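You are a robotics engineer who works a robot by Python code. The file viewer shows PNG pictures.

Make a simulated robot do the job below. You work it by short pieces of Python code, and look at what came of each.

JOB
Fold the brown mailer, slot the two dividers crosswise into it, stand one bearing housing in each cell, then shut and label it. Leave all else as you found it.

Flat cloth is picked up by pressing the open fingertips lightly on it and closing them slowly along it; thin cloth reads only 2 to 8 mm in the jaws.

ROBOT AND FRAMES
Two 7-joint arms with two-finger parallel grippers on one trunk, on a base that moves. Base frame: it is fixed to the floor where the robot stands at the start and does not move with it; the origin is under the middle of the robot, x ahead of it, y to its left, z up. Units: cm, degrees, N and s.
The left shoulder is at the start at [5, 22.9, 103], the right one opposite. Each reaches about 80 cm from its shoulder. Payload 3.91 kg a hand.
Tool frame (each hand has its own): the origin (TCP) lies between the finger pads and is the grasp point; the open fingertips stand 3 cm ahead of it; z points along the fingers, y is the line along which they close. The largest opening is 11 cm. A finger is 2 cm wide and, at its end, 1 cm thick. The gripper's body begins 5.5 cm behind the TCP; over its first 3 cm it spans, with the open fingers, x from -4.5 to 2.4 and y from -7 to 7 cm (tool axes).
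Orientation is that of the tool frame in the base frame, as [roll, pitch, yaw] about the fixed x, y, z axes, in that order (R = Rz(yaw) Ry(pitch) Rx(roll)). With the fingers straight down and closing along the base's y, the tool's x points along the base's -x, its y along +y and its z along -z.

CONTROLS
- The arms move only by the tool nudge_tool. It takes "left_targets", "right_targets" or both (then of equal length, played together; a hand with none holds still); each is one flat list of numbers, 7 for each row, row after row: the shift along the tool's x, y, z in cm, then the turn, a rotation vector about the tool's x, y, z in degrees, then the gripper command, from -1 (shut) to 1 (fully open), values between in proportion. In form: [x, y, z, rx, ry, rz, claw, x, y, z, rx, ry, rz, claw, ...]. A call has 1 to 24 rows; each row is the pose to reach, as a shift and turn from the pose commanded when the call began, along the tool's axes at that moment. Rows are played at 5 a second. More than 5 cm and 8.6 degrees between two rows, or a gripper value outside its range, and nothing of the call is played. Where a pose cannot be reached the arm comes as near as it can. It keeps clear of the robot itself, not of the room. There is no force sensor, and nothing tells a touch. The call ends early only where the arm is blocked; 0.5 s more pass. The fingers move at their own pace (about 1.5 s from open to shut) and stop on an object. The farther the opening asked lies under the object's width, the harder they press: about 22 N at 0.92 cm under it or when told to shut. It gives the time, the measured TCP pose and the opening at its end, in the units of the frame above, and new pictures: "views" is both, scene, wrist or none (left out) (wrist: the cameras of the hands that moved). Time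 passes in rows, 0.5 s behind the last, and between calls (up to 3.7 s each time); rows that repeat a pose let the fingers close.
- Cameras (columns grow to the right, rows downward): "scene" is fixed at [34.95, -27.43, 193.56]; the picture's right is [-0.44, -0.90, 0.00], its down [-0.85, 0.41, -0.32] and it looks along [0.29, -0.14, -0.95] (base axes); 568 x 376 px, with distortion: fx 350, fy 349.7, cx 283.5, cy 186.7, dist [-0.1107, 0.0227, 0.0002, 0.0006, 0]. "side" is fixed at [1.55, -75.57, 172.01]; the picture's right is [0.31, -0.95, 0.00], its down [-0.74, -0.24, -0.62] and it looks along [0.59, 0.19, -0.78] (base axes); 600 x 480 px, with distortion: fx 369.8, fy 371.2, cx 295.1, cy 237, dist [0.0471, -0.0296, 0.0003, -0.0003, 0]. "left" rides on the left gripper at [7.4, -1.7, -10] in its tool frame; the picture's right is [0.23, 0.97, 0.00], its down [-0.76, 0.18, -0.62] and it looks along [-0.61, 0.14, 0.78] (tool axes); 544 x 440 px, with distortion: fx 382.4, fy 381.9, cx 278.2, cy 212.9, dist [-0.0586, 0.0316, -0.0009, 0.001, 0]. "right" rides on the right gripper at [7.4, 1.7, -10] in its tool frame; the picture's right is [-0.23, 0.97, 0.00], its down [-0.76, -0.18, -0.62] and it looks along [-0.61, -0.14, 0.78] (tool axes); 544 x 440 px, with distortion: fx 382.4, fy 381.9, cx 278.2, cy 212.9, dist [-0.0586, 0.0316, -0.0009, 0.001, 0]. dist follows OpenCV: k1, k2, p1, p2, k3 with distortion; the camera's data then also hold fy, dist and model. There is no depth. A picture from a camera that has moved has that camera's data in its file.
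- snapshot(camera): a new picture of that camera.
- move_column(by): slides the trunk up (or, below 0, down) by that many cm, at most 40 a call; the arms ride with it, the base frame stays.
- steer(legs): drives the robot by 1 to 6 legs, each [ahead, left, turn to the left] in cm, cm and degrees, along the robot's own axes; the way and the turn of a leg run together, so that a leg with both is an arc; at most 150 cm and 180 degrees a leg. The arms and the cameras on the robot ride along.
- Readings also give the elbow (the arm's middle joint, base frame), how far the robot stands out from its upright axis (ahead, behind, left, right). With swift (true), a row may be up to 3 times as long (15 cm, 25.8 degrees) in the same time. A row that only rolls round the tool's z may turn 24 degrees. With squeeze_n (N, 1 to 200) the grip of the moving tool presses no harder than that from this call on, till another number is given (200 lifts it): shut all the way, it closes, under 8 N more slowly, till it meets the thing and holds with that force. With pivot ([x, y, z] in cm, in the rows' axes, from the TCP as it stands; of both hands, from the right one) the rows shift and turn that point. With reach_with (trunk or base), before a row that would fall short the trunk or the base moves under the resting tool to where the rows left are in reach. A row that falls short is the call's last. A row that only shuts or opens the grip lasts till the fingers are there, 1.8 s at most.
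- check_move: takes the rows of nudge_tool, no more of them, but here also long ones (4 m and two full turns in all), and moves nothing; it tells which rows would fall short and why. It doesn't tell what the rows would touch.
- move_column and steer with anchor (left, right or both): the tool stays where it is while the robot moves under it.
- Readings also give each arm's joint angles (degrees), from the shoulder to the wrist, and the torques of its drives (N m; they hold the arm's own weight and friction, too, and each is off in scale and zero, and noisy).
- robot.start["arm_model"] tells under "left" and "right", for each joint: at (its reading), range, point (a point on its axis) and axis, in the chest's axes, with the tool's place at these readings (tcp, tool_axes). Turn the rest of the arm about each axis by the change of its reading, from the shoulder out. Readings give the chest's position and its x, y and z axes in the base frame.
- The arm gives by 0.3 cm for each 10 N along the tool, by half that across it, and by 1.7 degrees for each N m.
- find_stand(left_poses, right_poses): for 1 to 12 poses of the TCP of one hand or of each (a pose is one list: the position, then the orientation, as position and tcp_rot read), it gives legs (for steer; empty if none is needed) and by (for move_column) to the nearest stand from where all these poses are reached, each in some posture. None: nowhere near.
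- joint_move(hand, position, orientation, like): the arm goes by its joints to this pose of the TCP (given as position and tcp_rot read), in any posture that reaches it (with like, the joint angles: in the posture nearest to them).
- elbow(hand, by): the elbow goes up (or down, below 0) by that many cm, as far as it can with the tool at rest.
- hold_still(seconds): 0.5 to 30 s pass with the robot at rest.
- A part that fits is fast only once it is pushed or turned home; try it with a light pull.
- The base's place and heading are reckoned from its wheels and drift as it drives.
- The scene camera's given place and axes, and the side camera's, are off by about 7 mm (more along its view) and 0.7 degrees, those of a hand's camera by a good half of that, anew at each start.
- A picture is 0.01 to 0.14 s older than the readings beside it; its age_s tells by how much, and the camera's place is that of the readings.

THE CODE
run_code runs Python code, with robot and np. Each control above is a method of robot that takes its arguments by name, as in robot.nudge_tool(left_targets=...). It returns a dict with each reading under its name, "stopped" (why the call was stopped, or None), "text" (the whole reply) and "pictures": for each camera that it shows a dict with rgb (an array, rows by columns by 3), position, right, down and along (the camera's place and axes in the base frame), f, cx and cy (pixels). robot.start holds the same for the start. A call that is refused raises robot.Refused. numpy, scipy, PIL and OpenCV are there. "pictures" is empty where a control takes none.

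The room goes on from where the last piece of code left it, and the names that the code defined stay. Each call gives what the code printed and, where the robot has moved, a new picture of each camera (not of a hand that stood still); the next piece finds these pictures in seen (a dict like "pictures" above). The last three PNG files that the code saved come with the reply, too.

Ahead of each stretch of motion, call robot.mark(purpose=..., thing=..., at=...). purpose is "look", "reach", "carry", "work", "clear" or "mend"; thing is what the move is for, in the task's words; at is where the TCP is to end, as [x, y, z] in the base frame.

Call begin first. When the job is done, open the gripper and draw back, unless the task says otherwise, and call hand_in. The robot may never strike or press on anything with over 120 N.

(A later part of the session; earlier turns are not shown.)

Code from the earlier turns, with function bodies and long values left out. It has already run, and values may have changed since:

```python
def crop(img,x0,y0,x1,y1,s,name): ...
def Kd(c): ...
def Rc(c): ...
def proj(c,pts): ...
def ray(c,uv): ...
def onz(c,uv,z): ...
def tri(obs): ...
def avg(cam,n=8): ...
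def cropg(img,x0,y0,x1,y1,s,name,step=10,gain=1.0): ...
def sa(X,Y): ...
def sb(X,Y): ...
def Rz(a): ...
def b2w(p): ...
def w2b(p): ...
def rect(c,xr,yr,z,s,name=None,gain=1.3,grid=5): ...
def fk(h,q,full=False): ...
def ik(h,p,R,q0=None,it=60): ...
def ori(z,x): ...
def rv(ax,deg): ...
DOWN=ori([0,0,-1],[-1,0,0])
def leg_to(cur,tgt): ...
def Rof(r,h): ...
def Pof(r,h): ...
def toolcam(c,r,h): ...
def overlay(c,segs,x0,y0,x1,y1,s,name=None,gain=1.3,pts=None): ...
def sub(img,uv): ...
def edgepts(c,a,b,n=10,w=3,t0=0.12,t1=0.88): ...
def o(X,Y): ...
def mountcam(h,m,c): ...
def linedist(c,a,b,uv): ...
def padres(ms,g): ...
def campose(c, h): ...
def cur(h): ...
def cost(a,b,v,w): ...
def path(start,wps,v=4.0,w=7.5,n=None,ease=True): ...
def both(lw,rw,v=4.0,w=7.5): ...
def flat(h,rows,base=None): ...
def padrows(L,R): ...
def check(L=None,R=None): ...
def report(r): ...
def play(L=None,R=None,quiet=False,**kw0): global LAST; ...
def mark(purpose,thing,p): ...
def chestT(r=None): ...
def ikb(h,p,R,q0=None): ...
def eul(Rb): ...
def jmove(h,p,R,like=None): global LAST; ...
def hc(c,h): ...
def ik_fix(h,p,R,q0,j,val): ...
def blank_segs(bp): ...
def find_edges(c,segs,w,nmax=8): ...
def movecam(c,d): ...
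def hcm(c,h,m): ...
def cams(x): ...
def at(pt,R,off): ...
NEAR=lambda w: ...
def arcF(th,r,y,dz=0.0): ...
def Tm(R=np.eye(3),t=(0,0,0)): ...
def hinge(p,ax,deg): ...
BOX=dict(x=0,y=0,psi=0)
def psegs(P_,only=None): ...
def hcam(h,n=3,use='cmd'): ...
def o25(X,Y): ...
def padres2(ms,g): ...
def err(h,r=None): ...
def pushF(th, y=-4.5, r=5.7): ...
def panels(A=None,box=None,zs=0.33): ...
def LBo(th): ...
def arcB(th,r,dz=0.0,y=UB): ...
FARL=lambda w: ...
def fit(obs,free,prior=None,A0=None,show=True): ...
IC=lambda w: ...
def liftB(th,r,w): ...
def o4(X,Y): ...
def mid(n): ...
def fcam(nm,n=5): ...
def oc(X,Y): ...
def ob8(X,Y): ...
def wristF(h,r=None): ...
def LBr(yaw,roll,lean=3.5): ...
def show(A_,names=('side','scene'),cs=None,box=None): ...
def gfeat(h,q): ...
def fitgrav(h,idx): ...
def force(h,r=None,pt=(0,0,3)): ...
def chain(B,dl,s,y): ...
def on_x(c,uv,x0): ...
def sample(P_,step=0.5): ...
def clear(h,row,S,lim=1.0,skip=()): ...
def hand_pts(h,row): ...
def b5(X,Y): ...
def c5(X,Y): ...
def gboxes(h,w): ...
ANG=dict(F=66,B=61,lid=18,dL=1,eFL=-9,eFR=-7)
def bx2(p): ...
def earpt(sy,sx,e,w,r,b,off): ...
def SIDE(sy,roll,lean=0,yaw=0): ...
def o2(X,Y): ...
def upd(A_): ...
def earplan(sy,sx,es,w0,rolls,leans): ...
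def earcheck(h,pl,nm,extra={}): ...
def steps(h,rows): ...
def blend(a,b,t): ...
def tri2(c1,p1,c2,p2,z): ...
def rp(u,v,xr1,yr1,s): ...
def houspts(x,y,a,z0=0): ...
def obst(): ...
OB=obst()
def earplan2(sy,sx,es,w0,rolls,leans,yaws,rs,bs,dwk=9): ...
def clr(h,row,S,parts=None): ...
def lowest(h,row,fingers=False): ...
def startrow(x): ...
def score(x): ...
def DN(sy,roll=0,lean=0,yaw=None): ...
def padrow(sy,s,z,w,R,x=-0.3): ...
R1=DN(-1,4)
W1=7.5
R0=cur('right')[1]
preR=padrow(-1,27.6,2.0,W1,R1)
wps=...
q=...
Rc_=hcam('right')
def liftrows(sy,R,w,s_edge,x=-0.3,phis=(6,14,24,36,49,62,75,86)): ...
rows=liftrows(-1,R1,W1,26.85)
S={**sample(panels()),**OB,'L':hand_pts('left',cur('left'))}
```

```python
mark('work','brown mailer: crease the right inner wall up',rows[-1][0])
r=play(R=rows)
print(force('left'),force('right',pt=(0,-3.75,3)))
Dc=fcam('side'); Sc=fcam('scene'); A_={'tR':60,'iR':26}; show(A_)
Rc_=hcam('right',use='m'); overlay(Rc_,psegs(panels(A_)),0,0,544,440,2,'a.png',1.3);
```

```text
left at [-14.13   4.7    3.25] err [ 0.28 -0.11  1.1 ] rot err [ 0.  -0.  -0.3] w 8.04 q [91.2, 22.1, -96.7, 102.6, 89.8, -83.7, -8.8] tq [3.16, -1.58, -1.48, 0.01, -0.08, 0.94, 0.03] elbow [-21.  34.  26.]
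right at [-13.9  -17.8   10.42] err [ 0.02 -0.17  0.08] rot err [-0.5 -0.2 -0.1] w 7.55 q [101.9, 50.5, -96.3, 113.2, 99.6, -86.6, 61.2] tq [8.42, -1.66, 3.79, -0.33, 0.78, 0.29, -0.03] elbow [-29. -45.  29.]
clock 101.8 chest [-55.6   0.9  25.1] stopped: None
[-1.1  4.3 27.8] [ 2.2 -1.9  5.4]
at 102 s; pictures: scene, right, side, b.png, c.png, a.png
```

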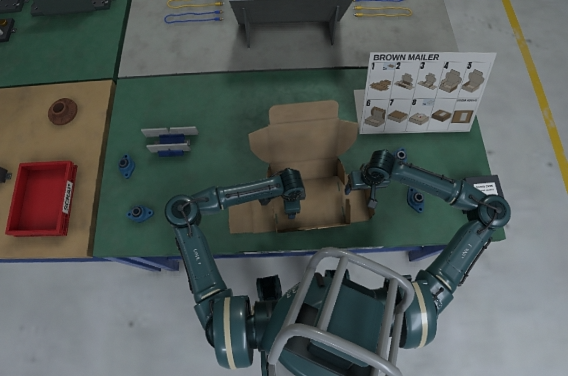

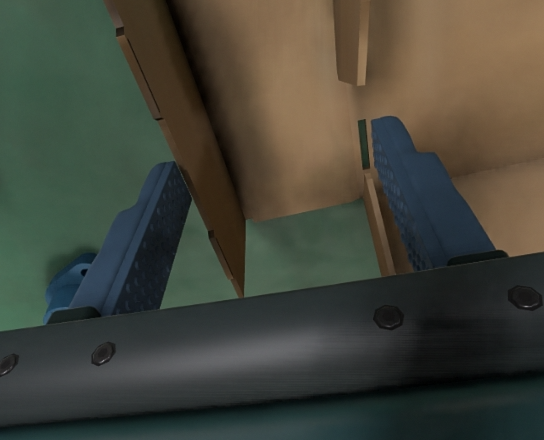

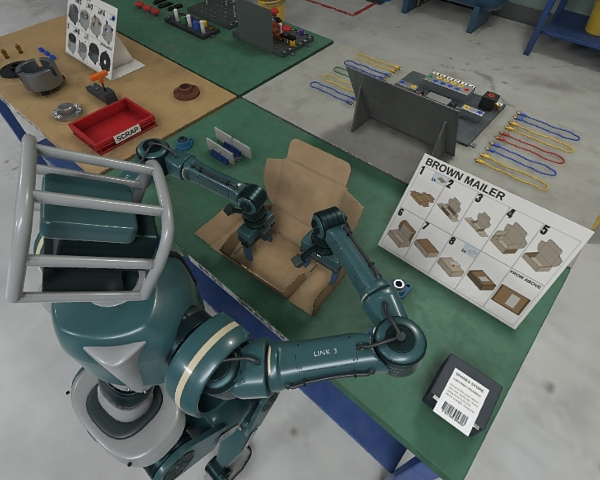

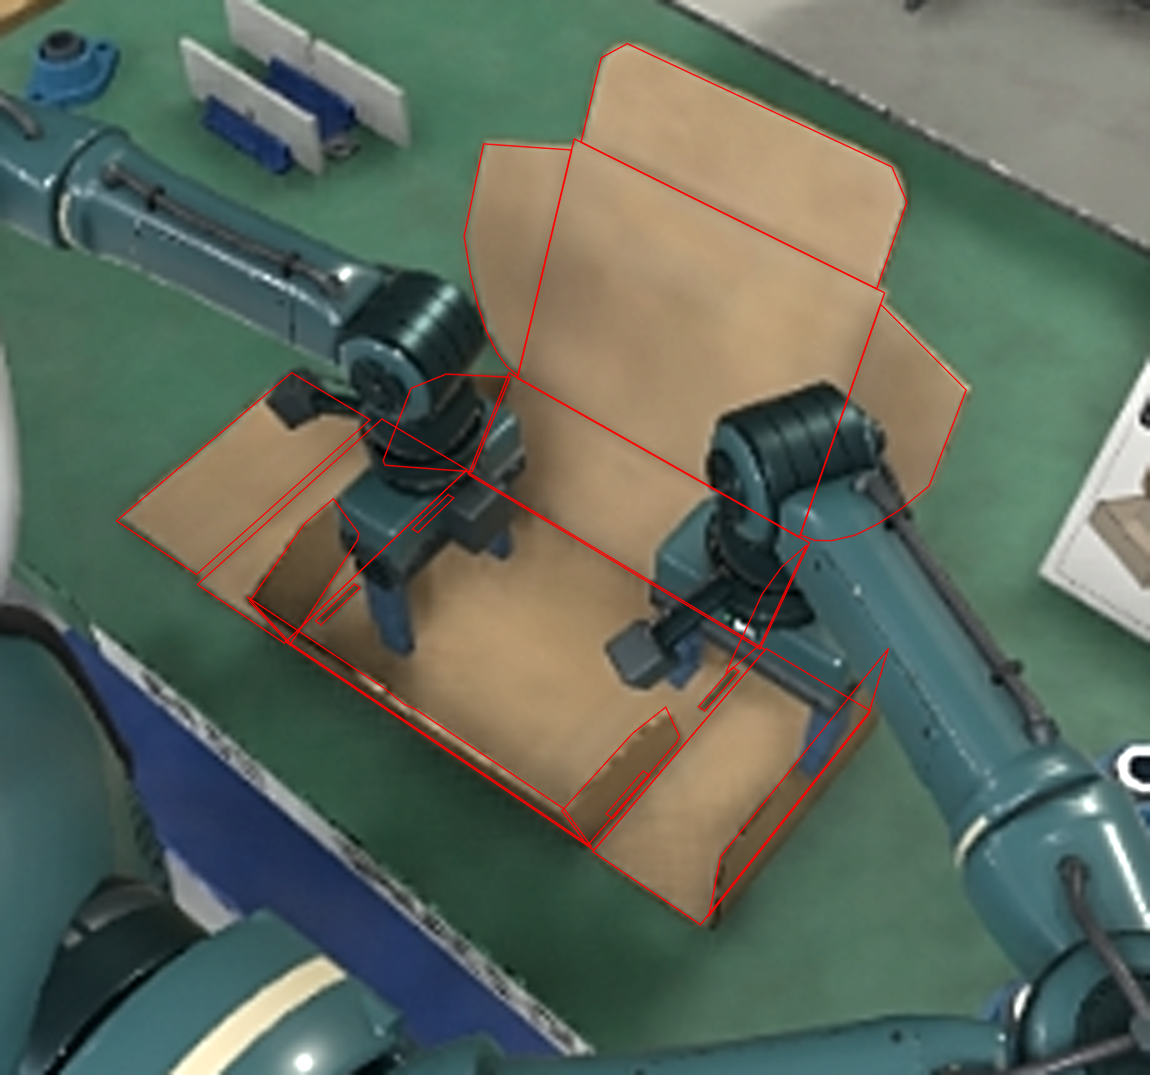

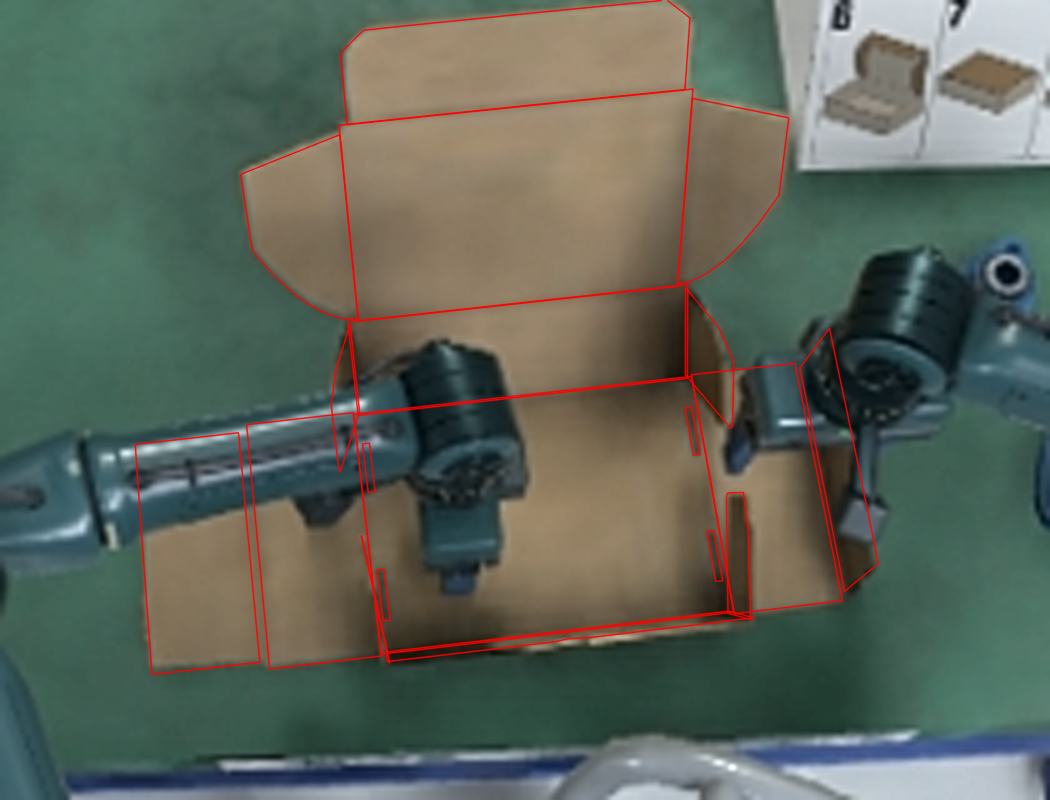

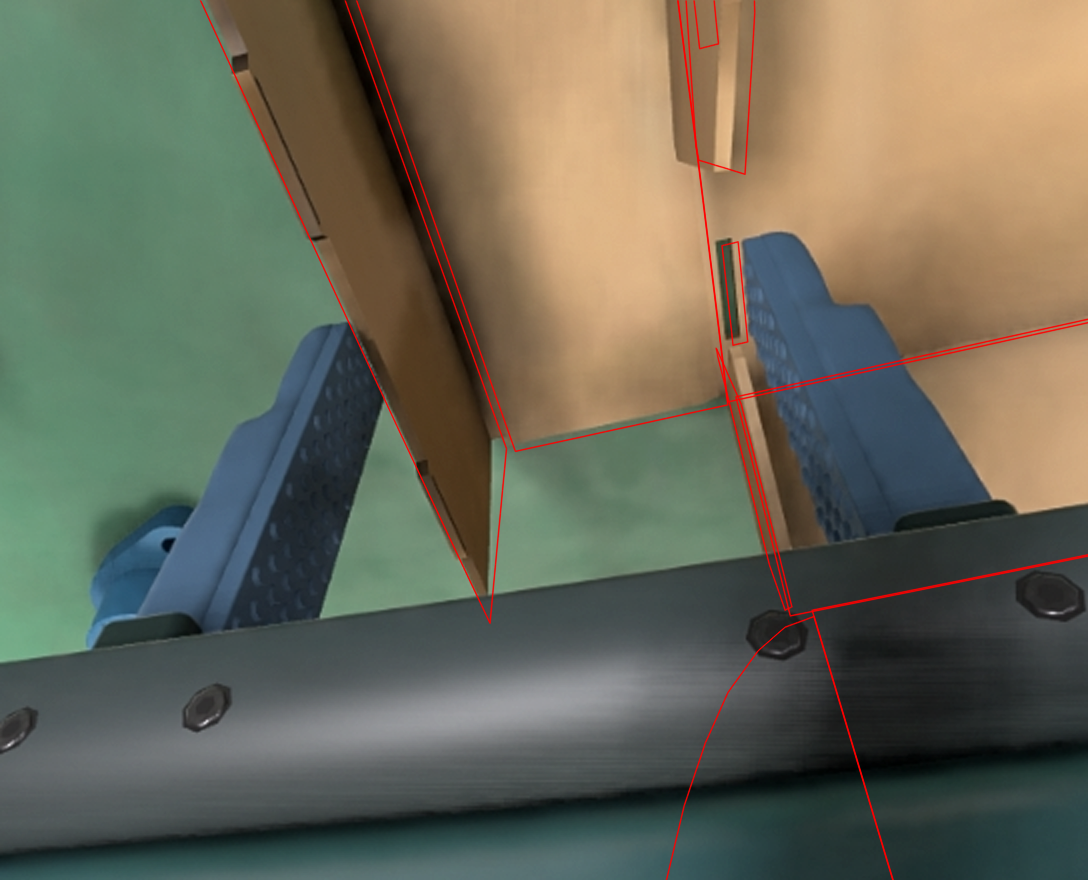

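```python
BOX.update(x=-14.1,y=-1.52)
ANG.update(tR=24,iR=12,eBR=81,eFR=85,eBL=77,B=50,lid=16)
# right hand: back of the inner finger behind the panel's edge
def backrow(sy,s,z,w,R,x=-1.0):
    """inner finger's back face / tip end corner at blank coords"""
    return (at(bx2([x,sy*s,z]),R,[0,-sy*(w/2+0.95),3.05]),R,w)
R2_=DN(-1,2,8); W2=3.0
p0,R0,_=cur('right')
tgt=backrow(-1,27.0,2.2,W2,R2_)
rw=[(p0+[0,-2.5,0.0],R0,W1),(p0+[-0.2,-6.5,0.8],blend(R0,R2_,.3),W2+1.5),(tgt[0]+[0,0.2,4.2],R2_,W2),tgt]
rowsR=path('right',rw,v=2.6)
S={**sample(panels()),**OB}
for row in rowsR: print('R',row[0].round(1),round(row[2],1),clear('right',row,S,2.0))
# left hand
def wallrot(row,dw):
    """rotate a hand pose about the back hinge by dw degrees of wall angle (+ = more upright)"""
    ax=Rz(BOX['psi'])@np.array([0,-1.,0]); c=bx2([8.4,0,0.2]); Q=rv(ax,dw)
    return (c+Q@(row[0]-c),Q@row[1],row[2])
finL=(bx2([2.4,11.45,3.55]),DN(1,0,15),0)
pin=wallrot(finL,50-85); zax=pin[1][:,2]
pl0,Rl0,_=cur('left'); Yb=Rz(BOX['psi'])@np.array([0,1.,0])
lw=[(pl0+[0,0,4.0],Rl0,7.5),(bx2([0.8,6.8,11.5]),blend(Rl0,pin[1],.35),4.5),(bx2([3.8,10.8,13.4]),blend(Rl0,pin[1],.75),4),(pin[0]-4.5*zax+0.75*Yb+[-0.6,0,0],pin[1],4),(pin[0]+0.7*Yb,pin[1],4)]
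rowsL=path('left',lw,v=3.5,w=8.2)
q=None
for row in rowsL:
    q,er,_,el,mg=ikb('left',row[0],row[1],q); print('L',row[0].round(1),round(mg),round(er,1),clear('left',row,S,2.0))
for dw in (-35,-20,-10,0):
    row=wallrot(finL,dw); S2=sample(panels({'B':85+dw,'eBL':90})); q,er,_,el,mg=ikb('left',row[0],row[1],q); print(dw,row[0].round(1),round(mg),clear('left',row,S2,2.5,skip=('eBL',)),round(lowest('left',row,True),2))
```

```text
R [-13.9 -18.9  10.3] 7.5 f+/eFR:1.2
R [-14.  -21.5  10.5] 6.5 
R [-14.1 -24.   11.1] 4.6 
R [-14.1 -26.5  10.9] 4.1 
R [-14.1 -29.   10.4] 3.6 
R [-14.  -30.9   9. ] 3.0 f+/iR:1.9
R [-14.  -31.1   6.4] 3.0 f+/iR:1.7
R [-14.  -31.1   5.1] 3.0 f+/iR:1.3 f-/H2:2.0
L [-14.4   4.8   3.8] 32 0.0 f+/base:0.4 f-/base:0.4
L [-14.4   4.8   6.8] 30 0.0 
L [-14.3   4.9   8.4] 27 0.0 
L [-14.1   5.    9.7] 23 0.0 
L [-13.8   5.1  10.7] 20 0.0 
L [-13.5   5.3  11.4] 17 0.0 
L [-13.1   5.7  12. ] 13 0.0 
L [-12.7   6.5  12.5] 10 0.0 
L [-12.1   7.5  13. ] 6 0.0 
L [-11.4   8.5  13.3] 3 0.0 
L [-10.6   9.3  13.4] 0 0.0 wrist/tuck:1.2
L [-9.3  9.9 12.9] 0 0.6 motor/lid:1.6 wrist/lid:1.0 wrist/tuck:-0.7 f+/eBL:1.5 motor/dL:1.6 wrist/dL:0.9
L [-7.5 10.5 11.6] 0 1.9 motor/lid:-0.6 housing/lid:0.7 wrist/lid:-1.9 wrist/tuck:-3.5 f+/eBL:0.8 rail/dL:1.6 motor/dL:-0.7 housing/dL:-0.0 wrist/dL:-1.6
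L [-6.2 10.8  9.8] 0 3.9 rail/lid:0.3 motor/lid:-1.0 housing/lid:-1.3 wrist/lid:-3.0 cammount/lid:1.5 wrist/tuck:-2.5 cammount/tuck:1.5 f+/eBL:1.2 rail/dL:0.2 motor/dL:-2.1 housing/dL:-1.4 wrist/dL:-2.6 cammount/dL:1.6
L [-7.6 10.8  7.4] 0 2.0 motor/B:1.8 rail/lid:0.5 motor/lid:-0.8 housing/lid:-1.2 wrist/lid:-2.8 cammount/lid:1.6 wrist/tuck:-2.3 f+/eBL:1.1 rail/dL:0.5 motor/dL:-2.1 housing/dL:-1.2 wrist/dL:-3.4 cammount/dL:1.6
L [-9.  10.7  6.4] 0 1.0 motor/B:0.5 rail/lid:1.2 motor/lid:-0.8 housing/lid:-0.7 wrist/lid:-2.8 wrist/tuck:-2.3 f+/eBL:1.0 rail/eBL:1.0 motor/eBL:0.4 rail/dL:1.2 motor/dL:-1.7 housing/dL:-0.6 wrist/dL:-4.0
-35 [-8.9 10.   6.4] 0 motor/B:0.5 rail/lid:1.2 motor/lid:-1.5 housing/lid:-0.7 wrist/lid:-3.5 cammount/lid:2.3 wrist/tuck:-2.4 rail/dL:1.2 motor/dL:-1.7 housing/dL:-0.6 wrist/dL:-4.0 cammount/dL:2.3 3.64
-20 [-10.4  10.    5.4] 10 f+/base:2.0 f-/base:2.0 motor/B:0.5 rail/lid:1.2 motor/lid:-1.5 housing/lid:-0.7 wrist/lid:-3.5 cammount/lid:2.3 wrist/tuck:-2.4 f+/eFL:2.3 f-/eFL:2.4 rail/dL:1.2 motor/dL:-1.7 housing/dL:-0.6 wrist/dL:-4.0 cammount/dL:2.3 f+/sL:2.0 f-/sL:2.0 2.3
-10 [-11.3  10.    4.5] 18 f+/base:1.0 f-/base:1.0 motor/B:0.5 rail/lid:1.2 motor/lid:-1.5 housing/lid:-0.7 wrist/lid:-3.5 cammount/lid:2.3 wrist/tuck:-2.4 f+/eFL:2.0 f-/eFL:2.1 rail/dL:1.2 motor/dL:-1.7 housing/dL:-0.6 wrist/dL:-4.0 cammount/dL:2.3 f+/sL:1.0 f-/sL:1.1 1.33
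0 [-12.   10.    3.6] 25 f+/base:0.1 f-/base:0.0 motor/B:0.5 rail/lid:1.2 motor/lid:-1.5 housing/lid:-0.7 wrist/lid:-3.5 cammount/lid:2.3 wrist/tuck:-2.4 f+/eFL:2.1 f-/eFL:2.2 rail/dL:1.2 motor/dL:-1.7 housing/dL:-0.6 wrist/dL:-4.0 cammount/dL:2.3 f+/sL:0.0 f-/sL:0.3 0.32
at 102 s; pictures: none, as the robot has not moved
```

```python
R2_=DN(-1,2,-8); W2=2.5
tgt=backrow(-1,26.7,2.2,W2,R2_)
rw=[(p0+[0,-2.5,0.0],R0,W1),(p0+[-0.6,-6.5,0.8],blend(R0,R2_,.3),W2+1.5),(tgt[0]+[-0.3,0.2,4.2],R2_,W2),tgt]
rowsR=path('right',rw,v=2.6)
for row in rowsR: print('R',row[0].round(1),round(row[2],1),round(ikb('right',row[0],row[1])[4]),clear('right',row,S,2.0))
finL=(bx2([2.4,11.45,3.55]),DN(1,0,-15),0)
pin=wallrot(finL,50-85); zax=pin[1][:,2]
lw=[(pl0+[0,0,4.0],Rl0,7.5),(bx2([0.8,6.8,11.5]),blend(Rl0,pin[1],.35),4.5),(bx2([3.8,10.8,13.4]),blend(Rl0,pin[1],.75),4),(pin[0]-4.5*zax+0.75*Yb+[-0.8,0,0],pin[1],4),(pin[0]+0.7*Yb,pin[1],4)]
rowsL=path('left',lw,v=3.5,w=8.2)
q=None
for row in rowsL:
    q,er,_,el,mg=ikb('left',row[0],row[1],q); print('L',row[0].round(1),round(mg),round(er,1),np.round(q),clear('left',row,S,2.0))
for dw in (-35,-20,-10,0):
    row=wallrot(finL,dw); S2=sample(panels({'B':85+dw,'eBL':90})); q,er,_,el,mg=ikb('left',row[0],row[1],q); print(dw,row[0].round(1),round(mg),clear('left',row,S2,2.5,skip=('eBL',)),round(lowest('left',row,True),2))
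```

```text
R [-13.9 -18.9  10.3] 7.5 27 f+/eFR:1.2
R [-14.  -21.4  10.5] 6.4 26 
R [-14.5 -23.8  11.1] 4.3 25 
R [-14.8 -26.2  11. ] 3.6 25 
R [-15.  -28.7  10.4] 3.1 25 
R [-15.2 -30.4   8.9] 2.5 24 f+/iR:1.6
R [-15.  -30.5   6.4] 2.5 24 f+/iR:1.4
R [-14.9 -30.5   5.1] 2.5 25 f+/iR:1.0
L [-14.4   4.8   3.8] 32 0.0 [ 93.  22. -97. 103.  91. -83.  -8.] f+/base:0.4 f-/base:0.4
L [-14.4   4.8   6.8] 30 0.0 [ 97.  22. -97. 103.  96. -85.  -6.] 
L [-14.3   4.9   8.5] 28 0.0 [100.  21. -97. 101. 100. -87.  -0.] 
L [-14.    5.    9.9] 27 0.0 [102.  20. -98.  99. 104. -88.   6.] 
L [-13.7   5.2  11. ] 25 0.0 [103.  20. -98.  96. 107. -90.  12.] 
L [-13.3   5.4  11.7] 23 0.0 [104.  19. -98.  94. 109. -92.  17.] 
L [-12.9   6.   12.3] 22 0.0 [104.  19. -98.  91. 111. -93.  23.] 
L [-12.2   7.   12.8] 20 0.0 [105.  20. -98.  89. 113. -95.  28.] 
L [-11.5   8.2  13.2] 19 0.0 [105.  21. -99.  87. 114. -96.  33.] f+/eBL:1.8
L [-10.8   9.1  13.4] 17 0.0 [105.  22. -99.  84. 115. -98.  38.] f+/eBL:1.2
L [-10.    9.8  13.2] 16 0.0 [104.  22. -99.  81. 116. -99.  43.] f+/eBL:1.0
L [-8.9 10.4 12.4] 15 0.0 [ 102.   22.  -99.   78.  116. -100.   47.] f+/eBL:0.6
L [-8.3 10.8 11. ] 15 0.0 [  99.   22.  -98.   76.  115. -100.   53.] f+/eBL:1.1
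L [-8.6 10.8  8. ] 18 0.0 [ 96.  22. -98.  77. 113. -97.  55.] f+/eBL:1.1
L [-9.  10.7  6.4] 19 0.0 [ 94.  23. -97.  78. 111. -96.  56.] f+/eBL:1.0
-35 [-8.9 10.   6.4] 19  3.15
-20 [-10.4  10.    5.4] 28 f+/base:1.9 f-/base:1.9 f+/sL:1.9 f-/sL:1.9 2.24
-10 [-11.3  10.    4.5] 32 f+/base:1.1 f-/base:1.1 f+/sL:1.1 f-/sL:1.1 1.39
0 [-12.   10.    3.6] 30 f+/base:0.0 f-/base:0.1 cam/F:1.9 f+/eFL:2.4 f-/eFL:2.5 rail/eFL:1.2 cam/eFL:2.0 f+/sL:0.0 f-/sL:0.3 0.32
at 102 s; pictures: none, as the robot has not moved
```

```python
lw=[(pl0+[0,0,4.0],Rl0,7.5),(bx2([0.6,6.6,12.0]),blend(Rl0,pin[1],.35),4.5),(bx2([3.6,10.9,14.3]),blend(Rl0,pin[1],.75),4),(pin[0]-4.8*zax+0.8*Yb+[-0.8,0,0],pin[1],4),(pin[0]+0.7*Yb,pin[1],4)]
rowsL=[cur('left')]*3+path('left',lw,v=3.5,w=8.2)
rowsR=path('right',rw,n=11)
print([clear('left',row,S,1.0) for row in rowsL[4:]])
check(L=rowsL,R=rowsR)
mark('reach','brown mailer: back-left ear (to hold the back wall up) and right side panel',rowsL[-1][0])
r=play(L=rowsL,R=rowsR)
print(force('left'),force('right'))
Dc=fcam('side'); Sc=fcam('scene'); show({},names=('side',))
Rc_=hcam('right',use='m'); overlay(Rc_,psegs(panels()),0,0,544,440,2,'a.png',1.3)
Lc_=hcam('left',use='m'); overlay(Lc_,psegs(panels()),0,0,544,440,2,'c.png',1.5);
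```

```text
['', '', '', '', '', '', '', '', '', '', 'f+/eBL:0.8', '', '', '']
18 rows: every row is in reach
left at [-8.9  10.62  6.4 ] err [ 0.06 -0.13  0.01] rot err [ 0.  -0.1 -0.1] w 4.03 q [94.6, 22.5, -98.8, 78.2, 112.2, -95.3, 56.0] tq [14.87, 0.13, 5.95, -0.44, 0.31, -0.24, 0.01] elbow [-21.  34.  27.]
right at [-14.86 -30.56   5.43] err [ 0.02 -0.01  0.29] rot err [-0.   0.1  0.2] w 2.52 q [97.2, 74.1, -100.1, 119.4, 86.2, -79.2, 44.3] tq [8.61, -0.12, 5.04, -0.01, 0.04, 0.12, -0.01] elbow [-40. -51.  26.]
clock 106.5 chest [-55.4   0.8  25.1] stopped: None
[-0.1 -0.2 -0.4] [ 0.3 -0.2  0.1]
at 107 s; pictures: scene, right, left, side, b.png, a.png, c.png
```

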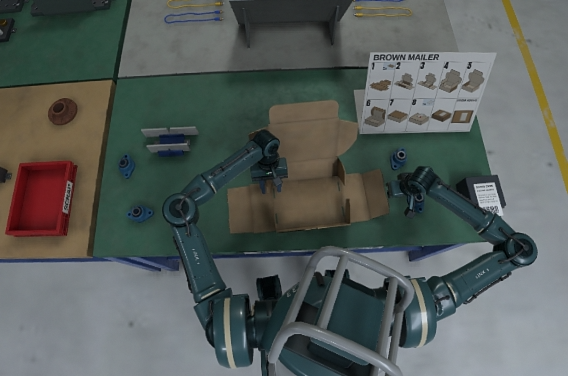

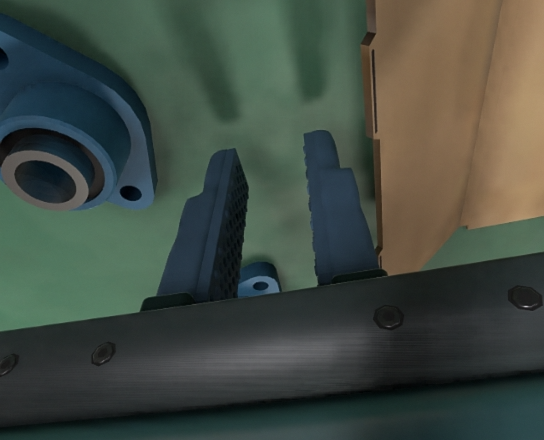

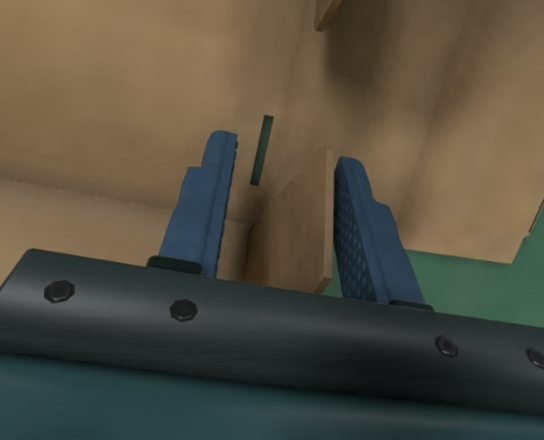

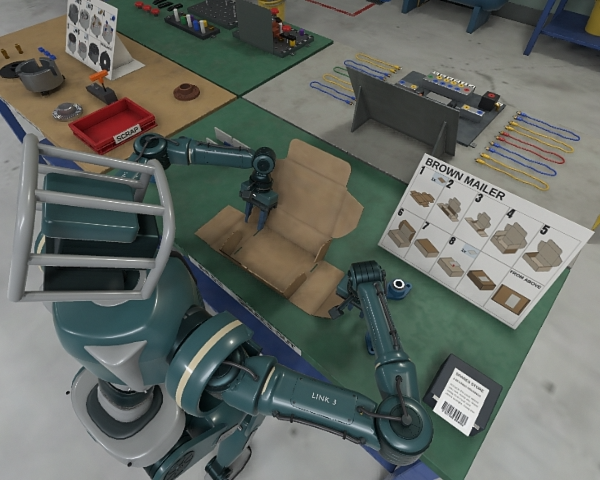

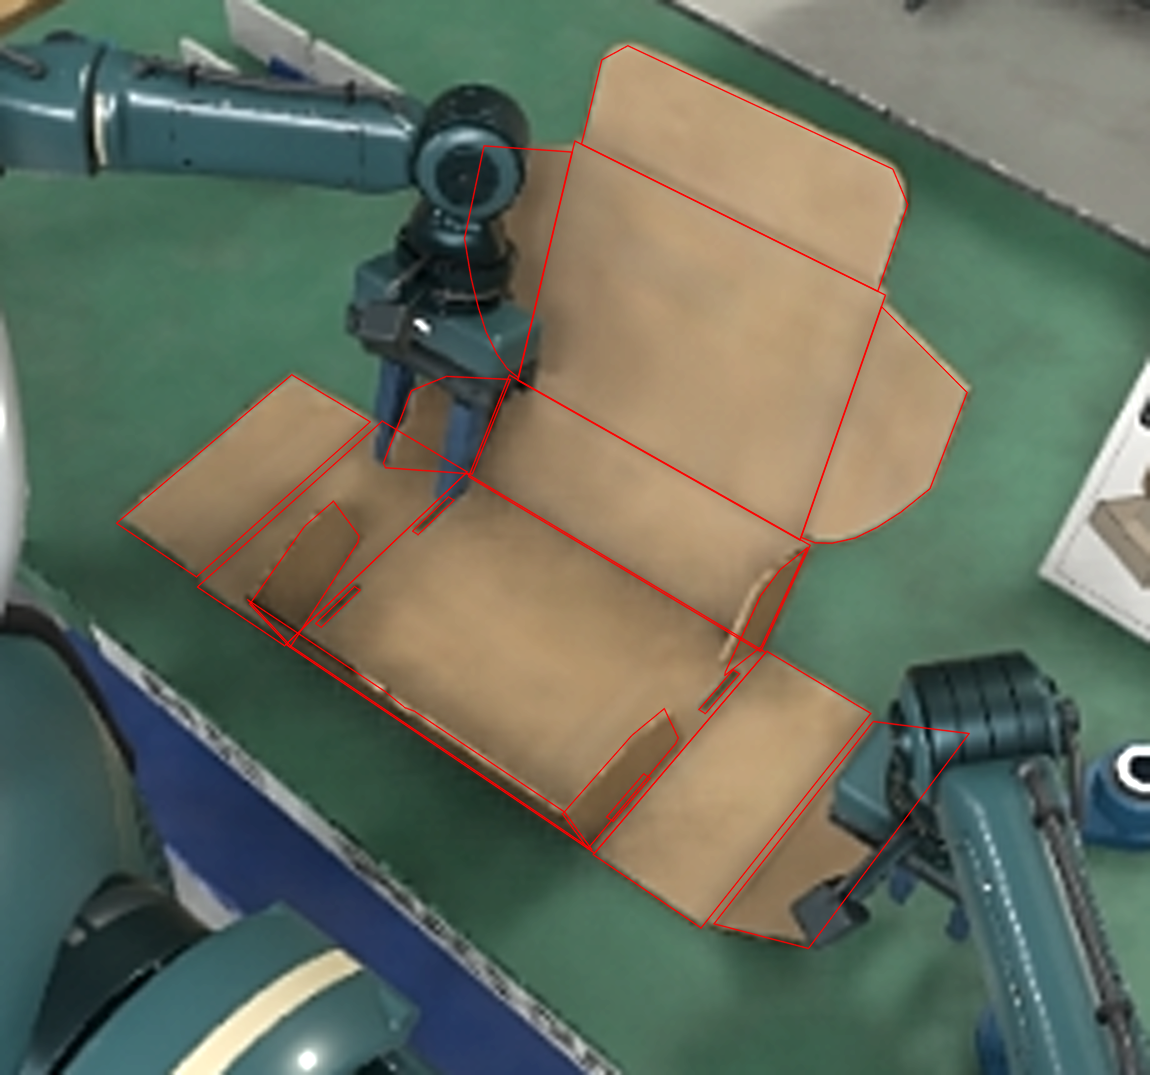

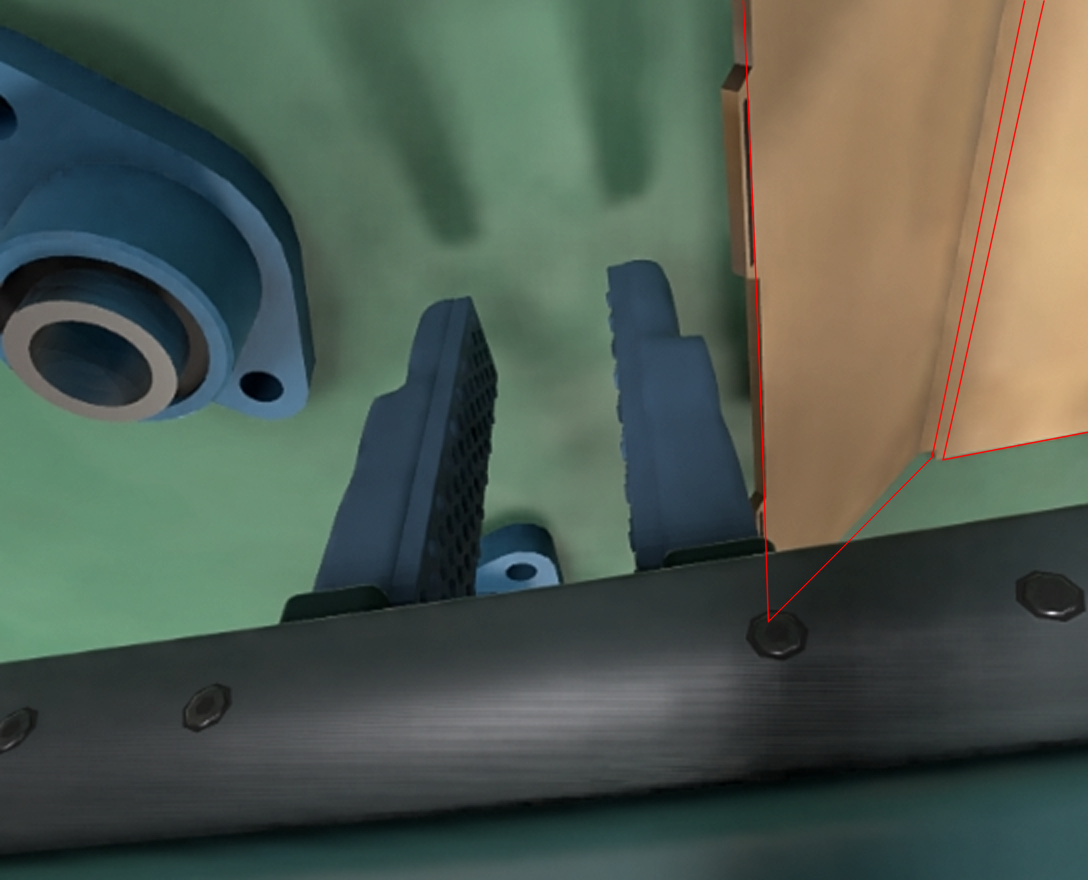

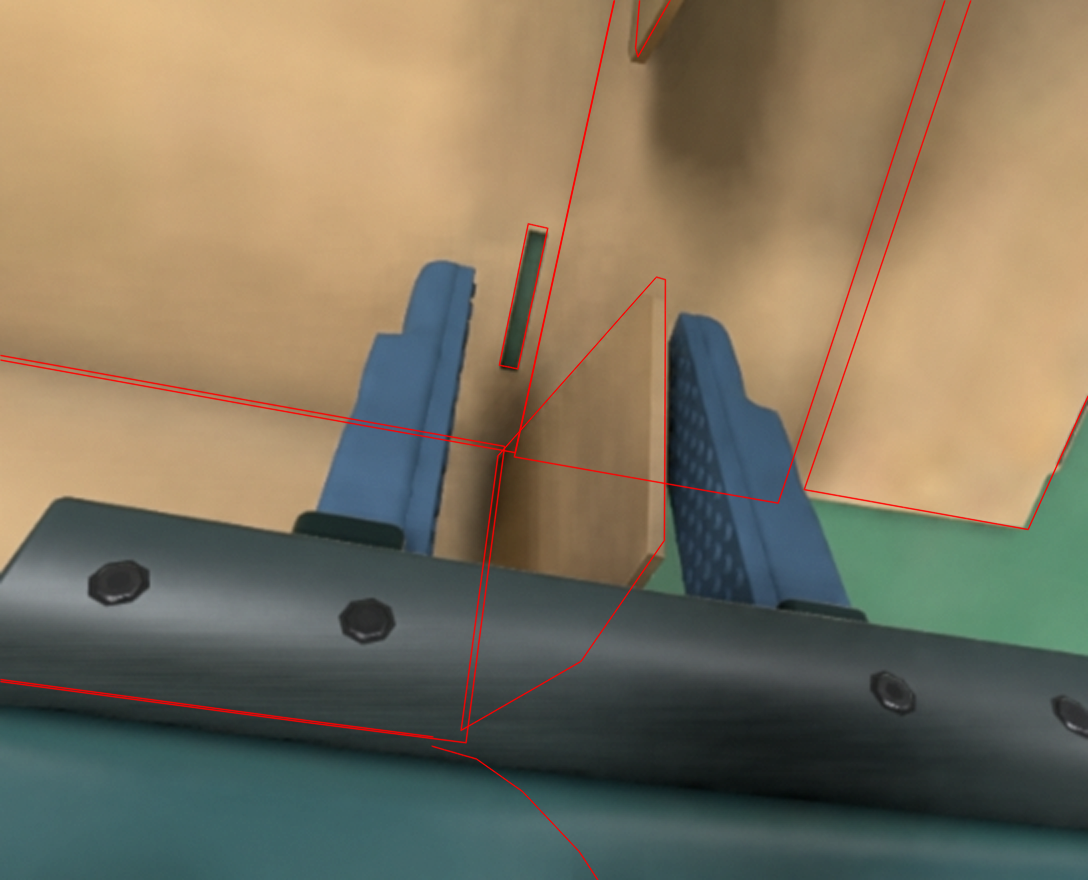

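```python
pL=cur('left')[0]
rows=[(pL+(pin[0]-pL)*t,pin[1],0) for t in (0.3,0.7,1.0)]
rows+=[wallrot(finL,dw) for dw in (-33,-28,-21,-14,-7,-2)]
rows+=[(finL[0]+[-0.1,0,-0.5],finL[1],0),(finL[0]+[-0.2,0,-1.15],finL[1],0)]
print(steps('left',rows))
mark('work','brown mailer: hold the back wall upright by its ear',rows[-1][0])
r=play(L=rows)
print(force('left'),force('right'))
A_={'B':85,'eBL':90}
Dc=fcam('side'); Sc=fcam('scene'); show(A_)
Rc_=hcam('right',use='m'); overlay(Rc_,psegs(panels(A_)),0,0,544,440,2,None,1.3)
Lc_=hcam('left',use='m'); overlay(Lc_,psegs(panels(A_)),0,0,544,440,2,'a.png',1.5);
```

```text
[(0.2, 0.0), (0.3, 0.0), (0.2, 0.0), (0.2, 2.0), (0.6, 5.0), (0.8, 7.0), (0.8, 7.0), (0.8, 7.0), (0.6, 5.0), (0.7, 2.0), (0.7, 0.0)]
left at [-11.99   9.83   3.46] err [ 0.16 -0.15  1.06] rot err [ 0.  -0.6  0.2] w 0.23 q [98.6, 31.0, -106.3, 114.0, 76.1, -74.8, 86.9] tq [5.09, -2.01, 0.84, 0.02, 0.31, 0.58, 0.03] elbow [-23.  38.  29.]
right at [-14.89 -30.56   5.42] err [-0.01 -0.01  0.28] rot err [0.3 0.1 0.3] w 2.52 q [97.1, 74.0, -100.2, 119.3, 86.1, -78.9, 44.3] tq [7.94, -0.7, 4.84, -0.23, -0.14, 0.25, 0.04] elbow [-40. -51.  26.]
clock 109.0 chest [-55.7   0.8  25.2] stopped: None
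[-2.6  2.7 18.8] [-1.  -0.2  1.8]
at 109 s; pictures: scene, left, side, b.png, c.png, a.png
```

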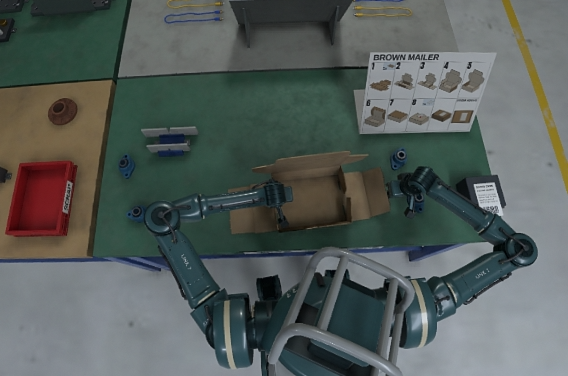

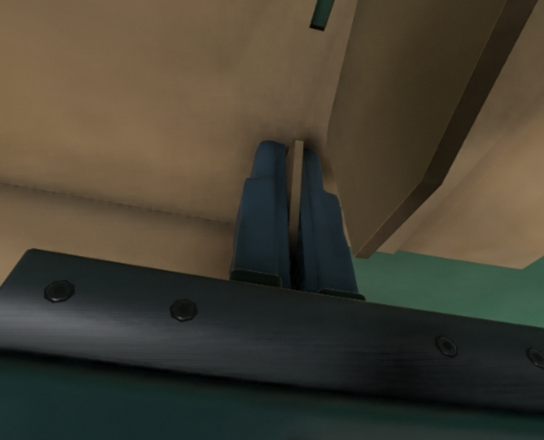

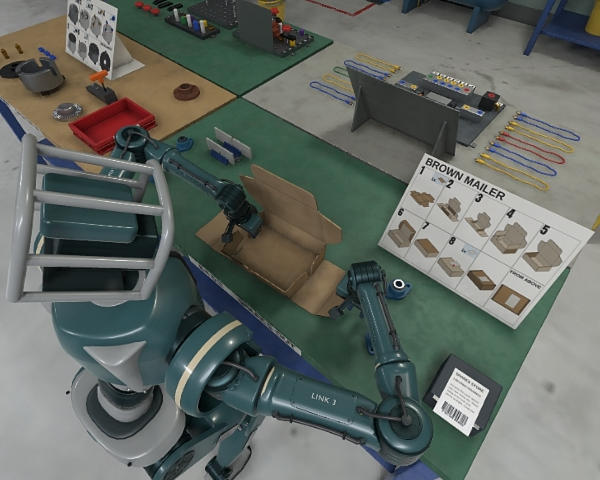

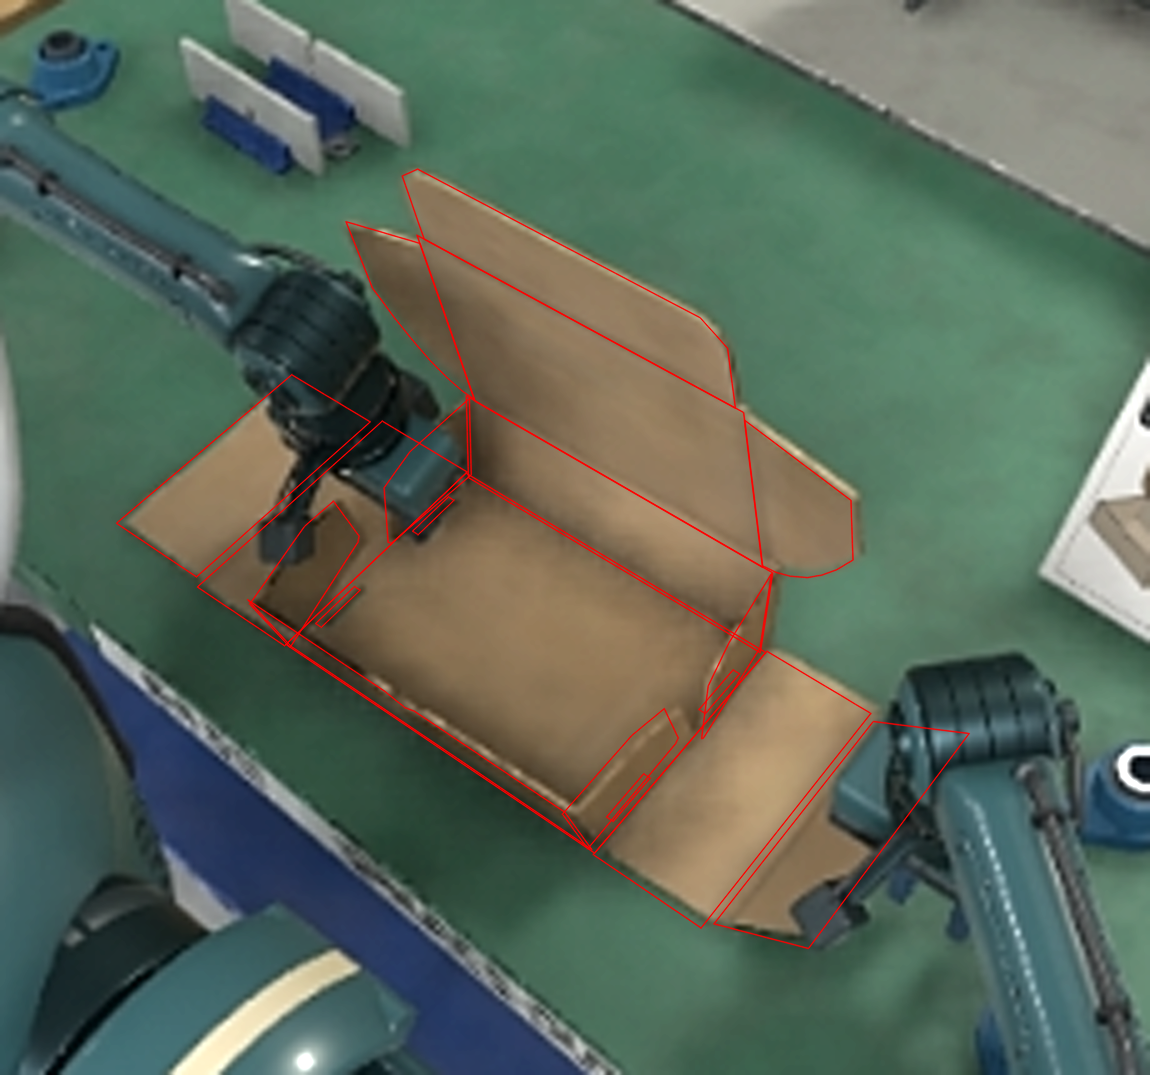

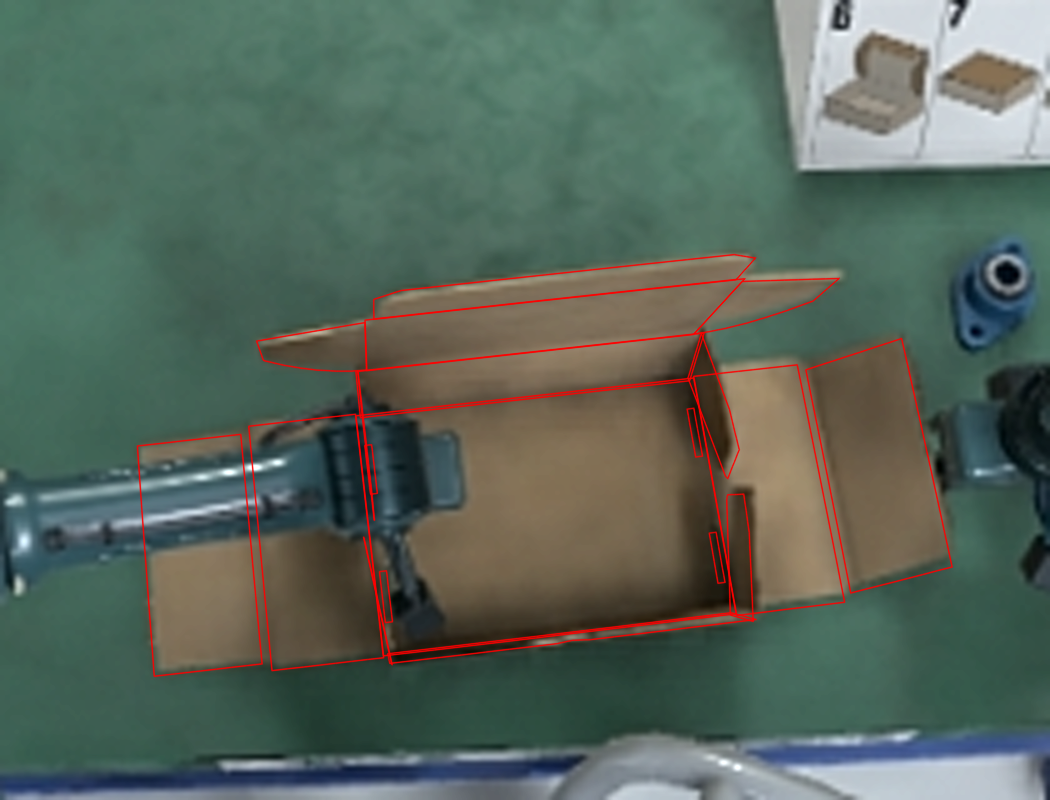

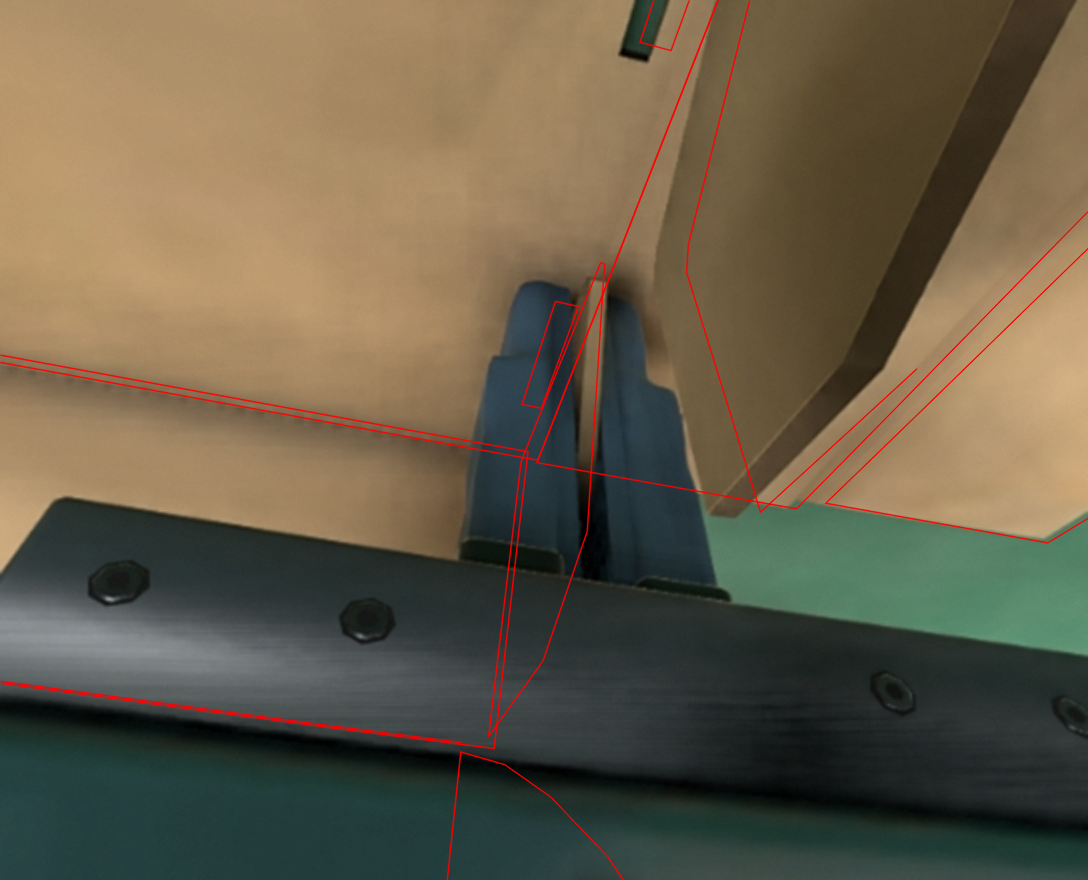

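```python
ANG.update(B=85,eBL=90)
overlay(Rc_,psegs(panels()),300,0,544,300,4,'a.png',1.3)
cropg(Rc_['rgb'],340,0,544,290,4,'b.png',20,1.4);
```

```text
at 109 s; pictures: a.png, b.png
```

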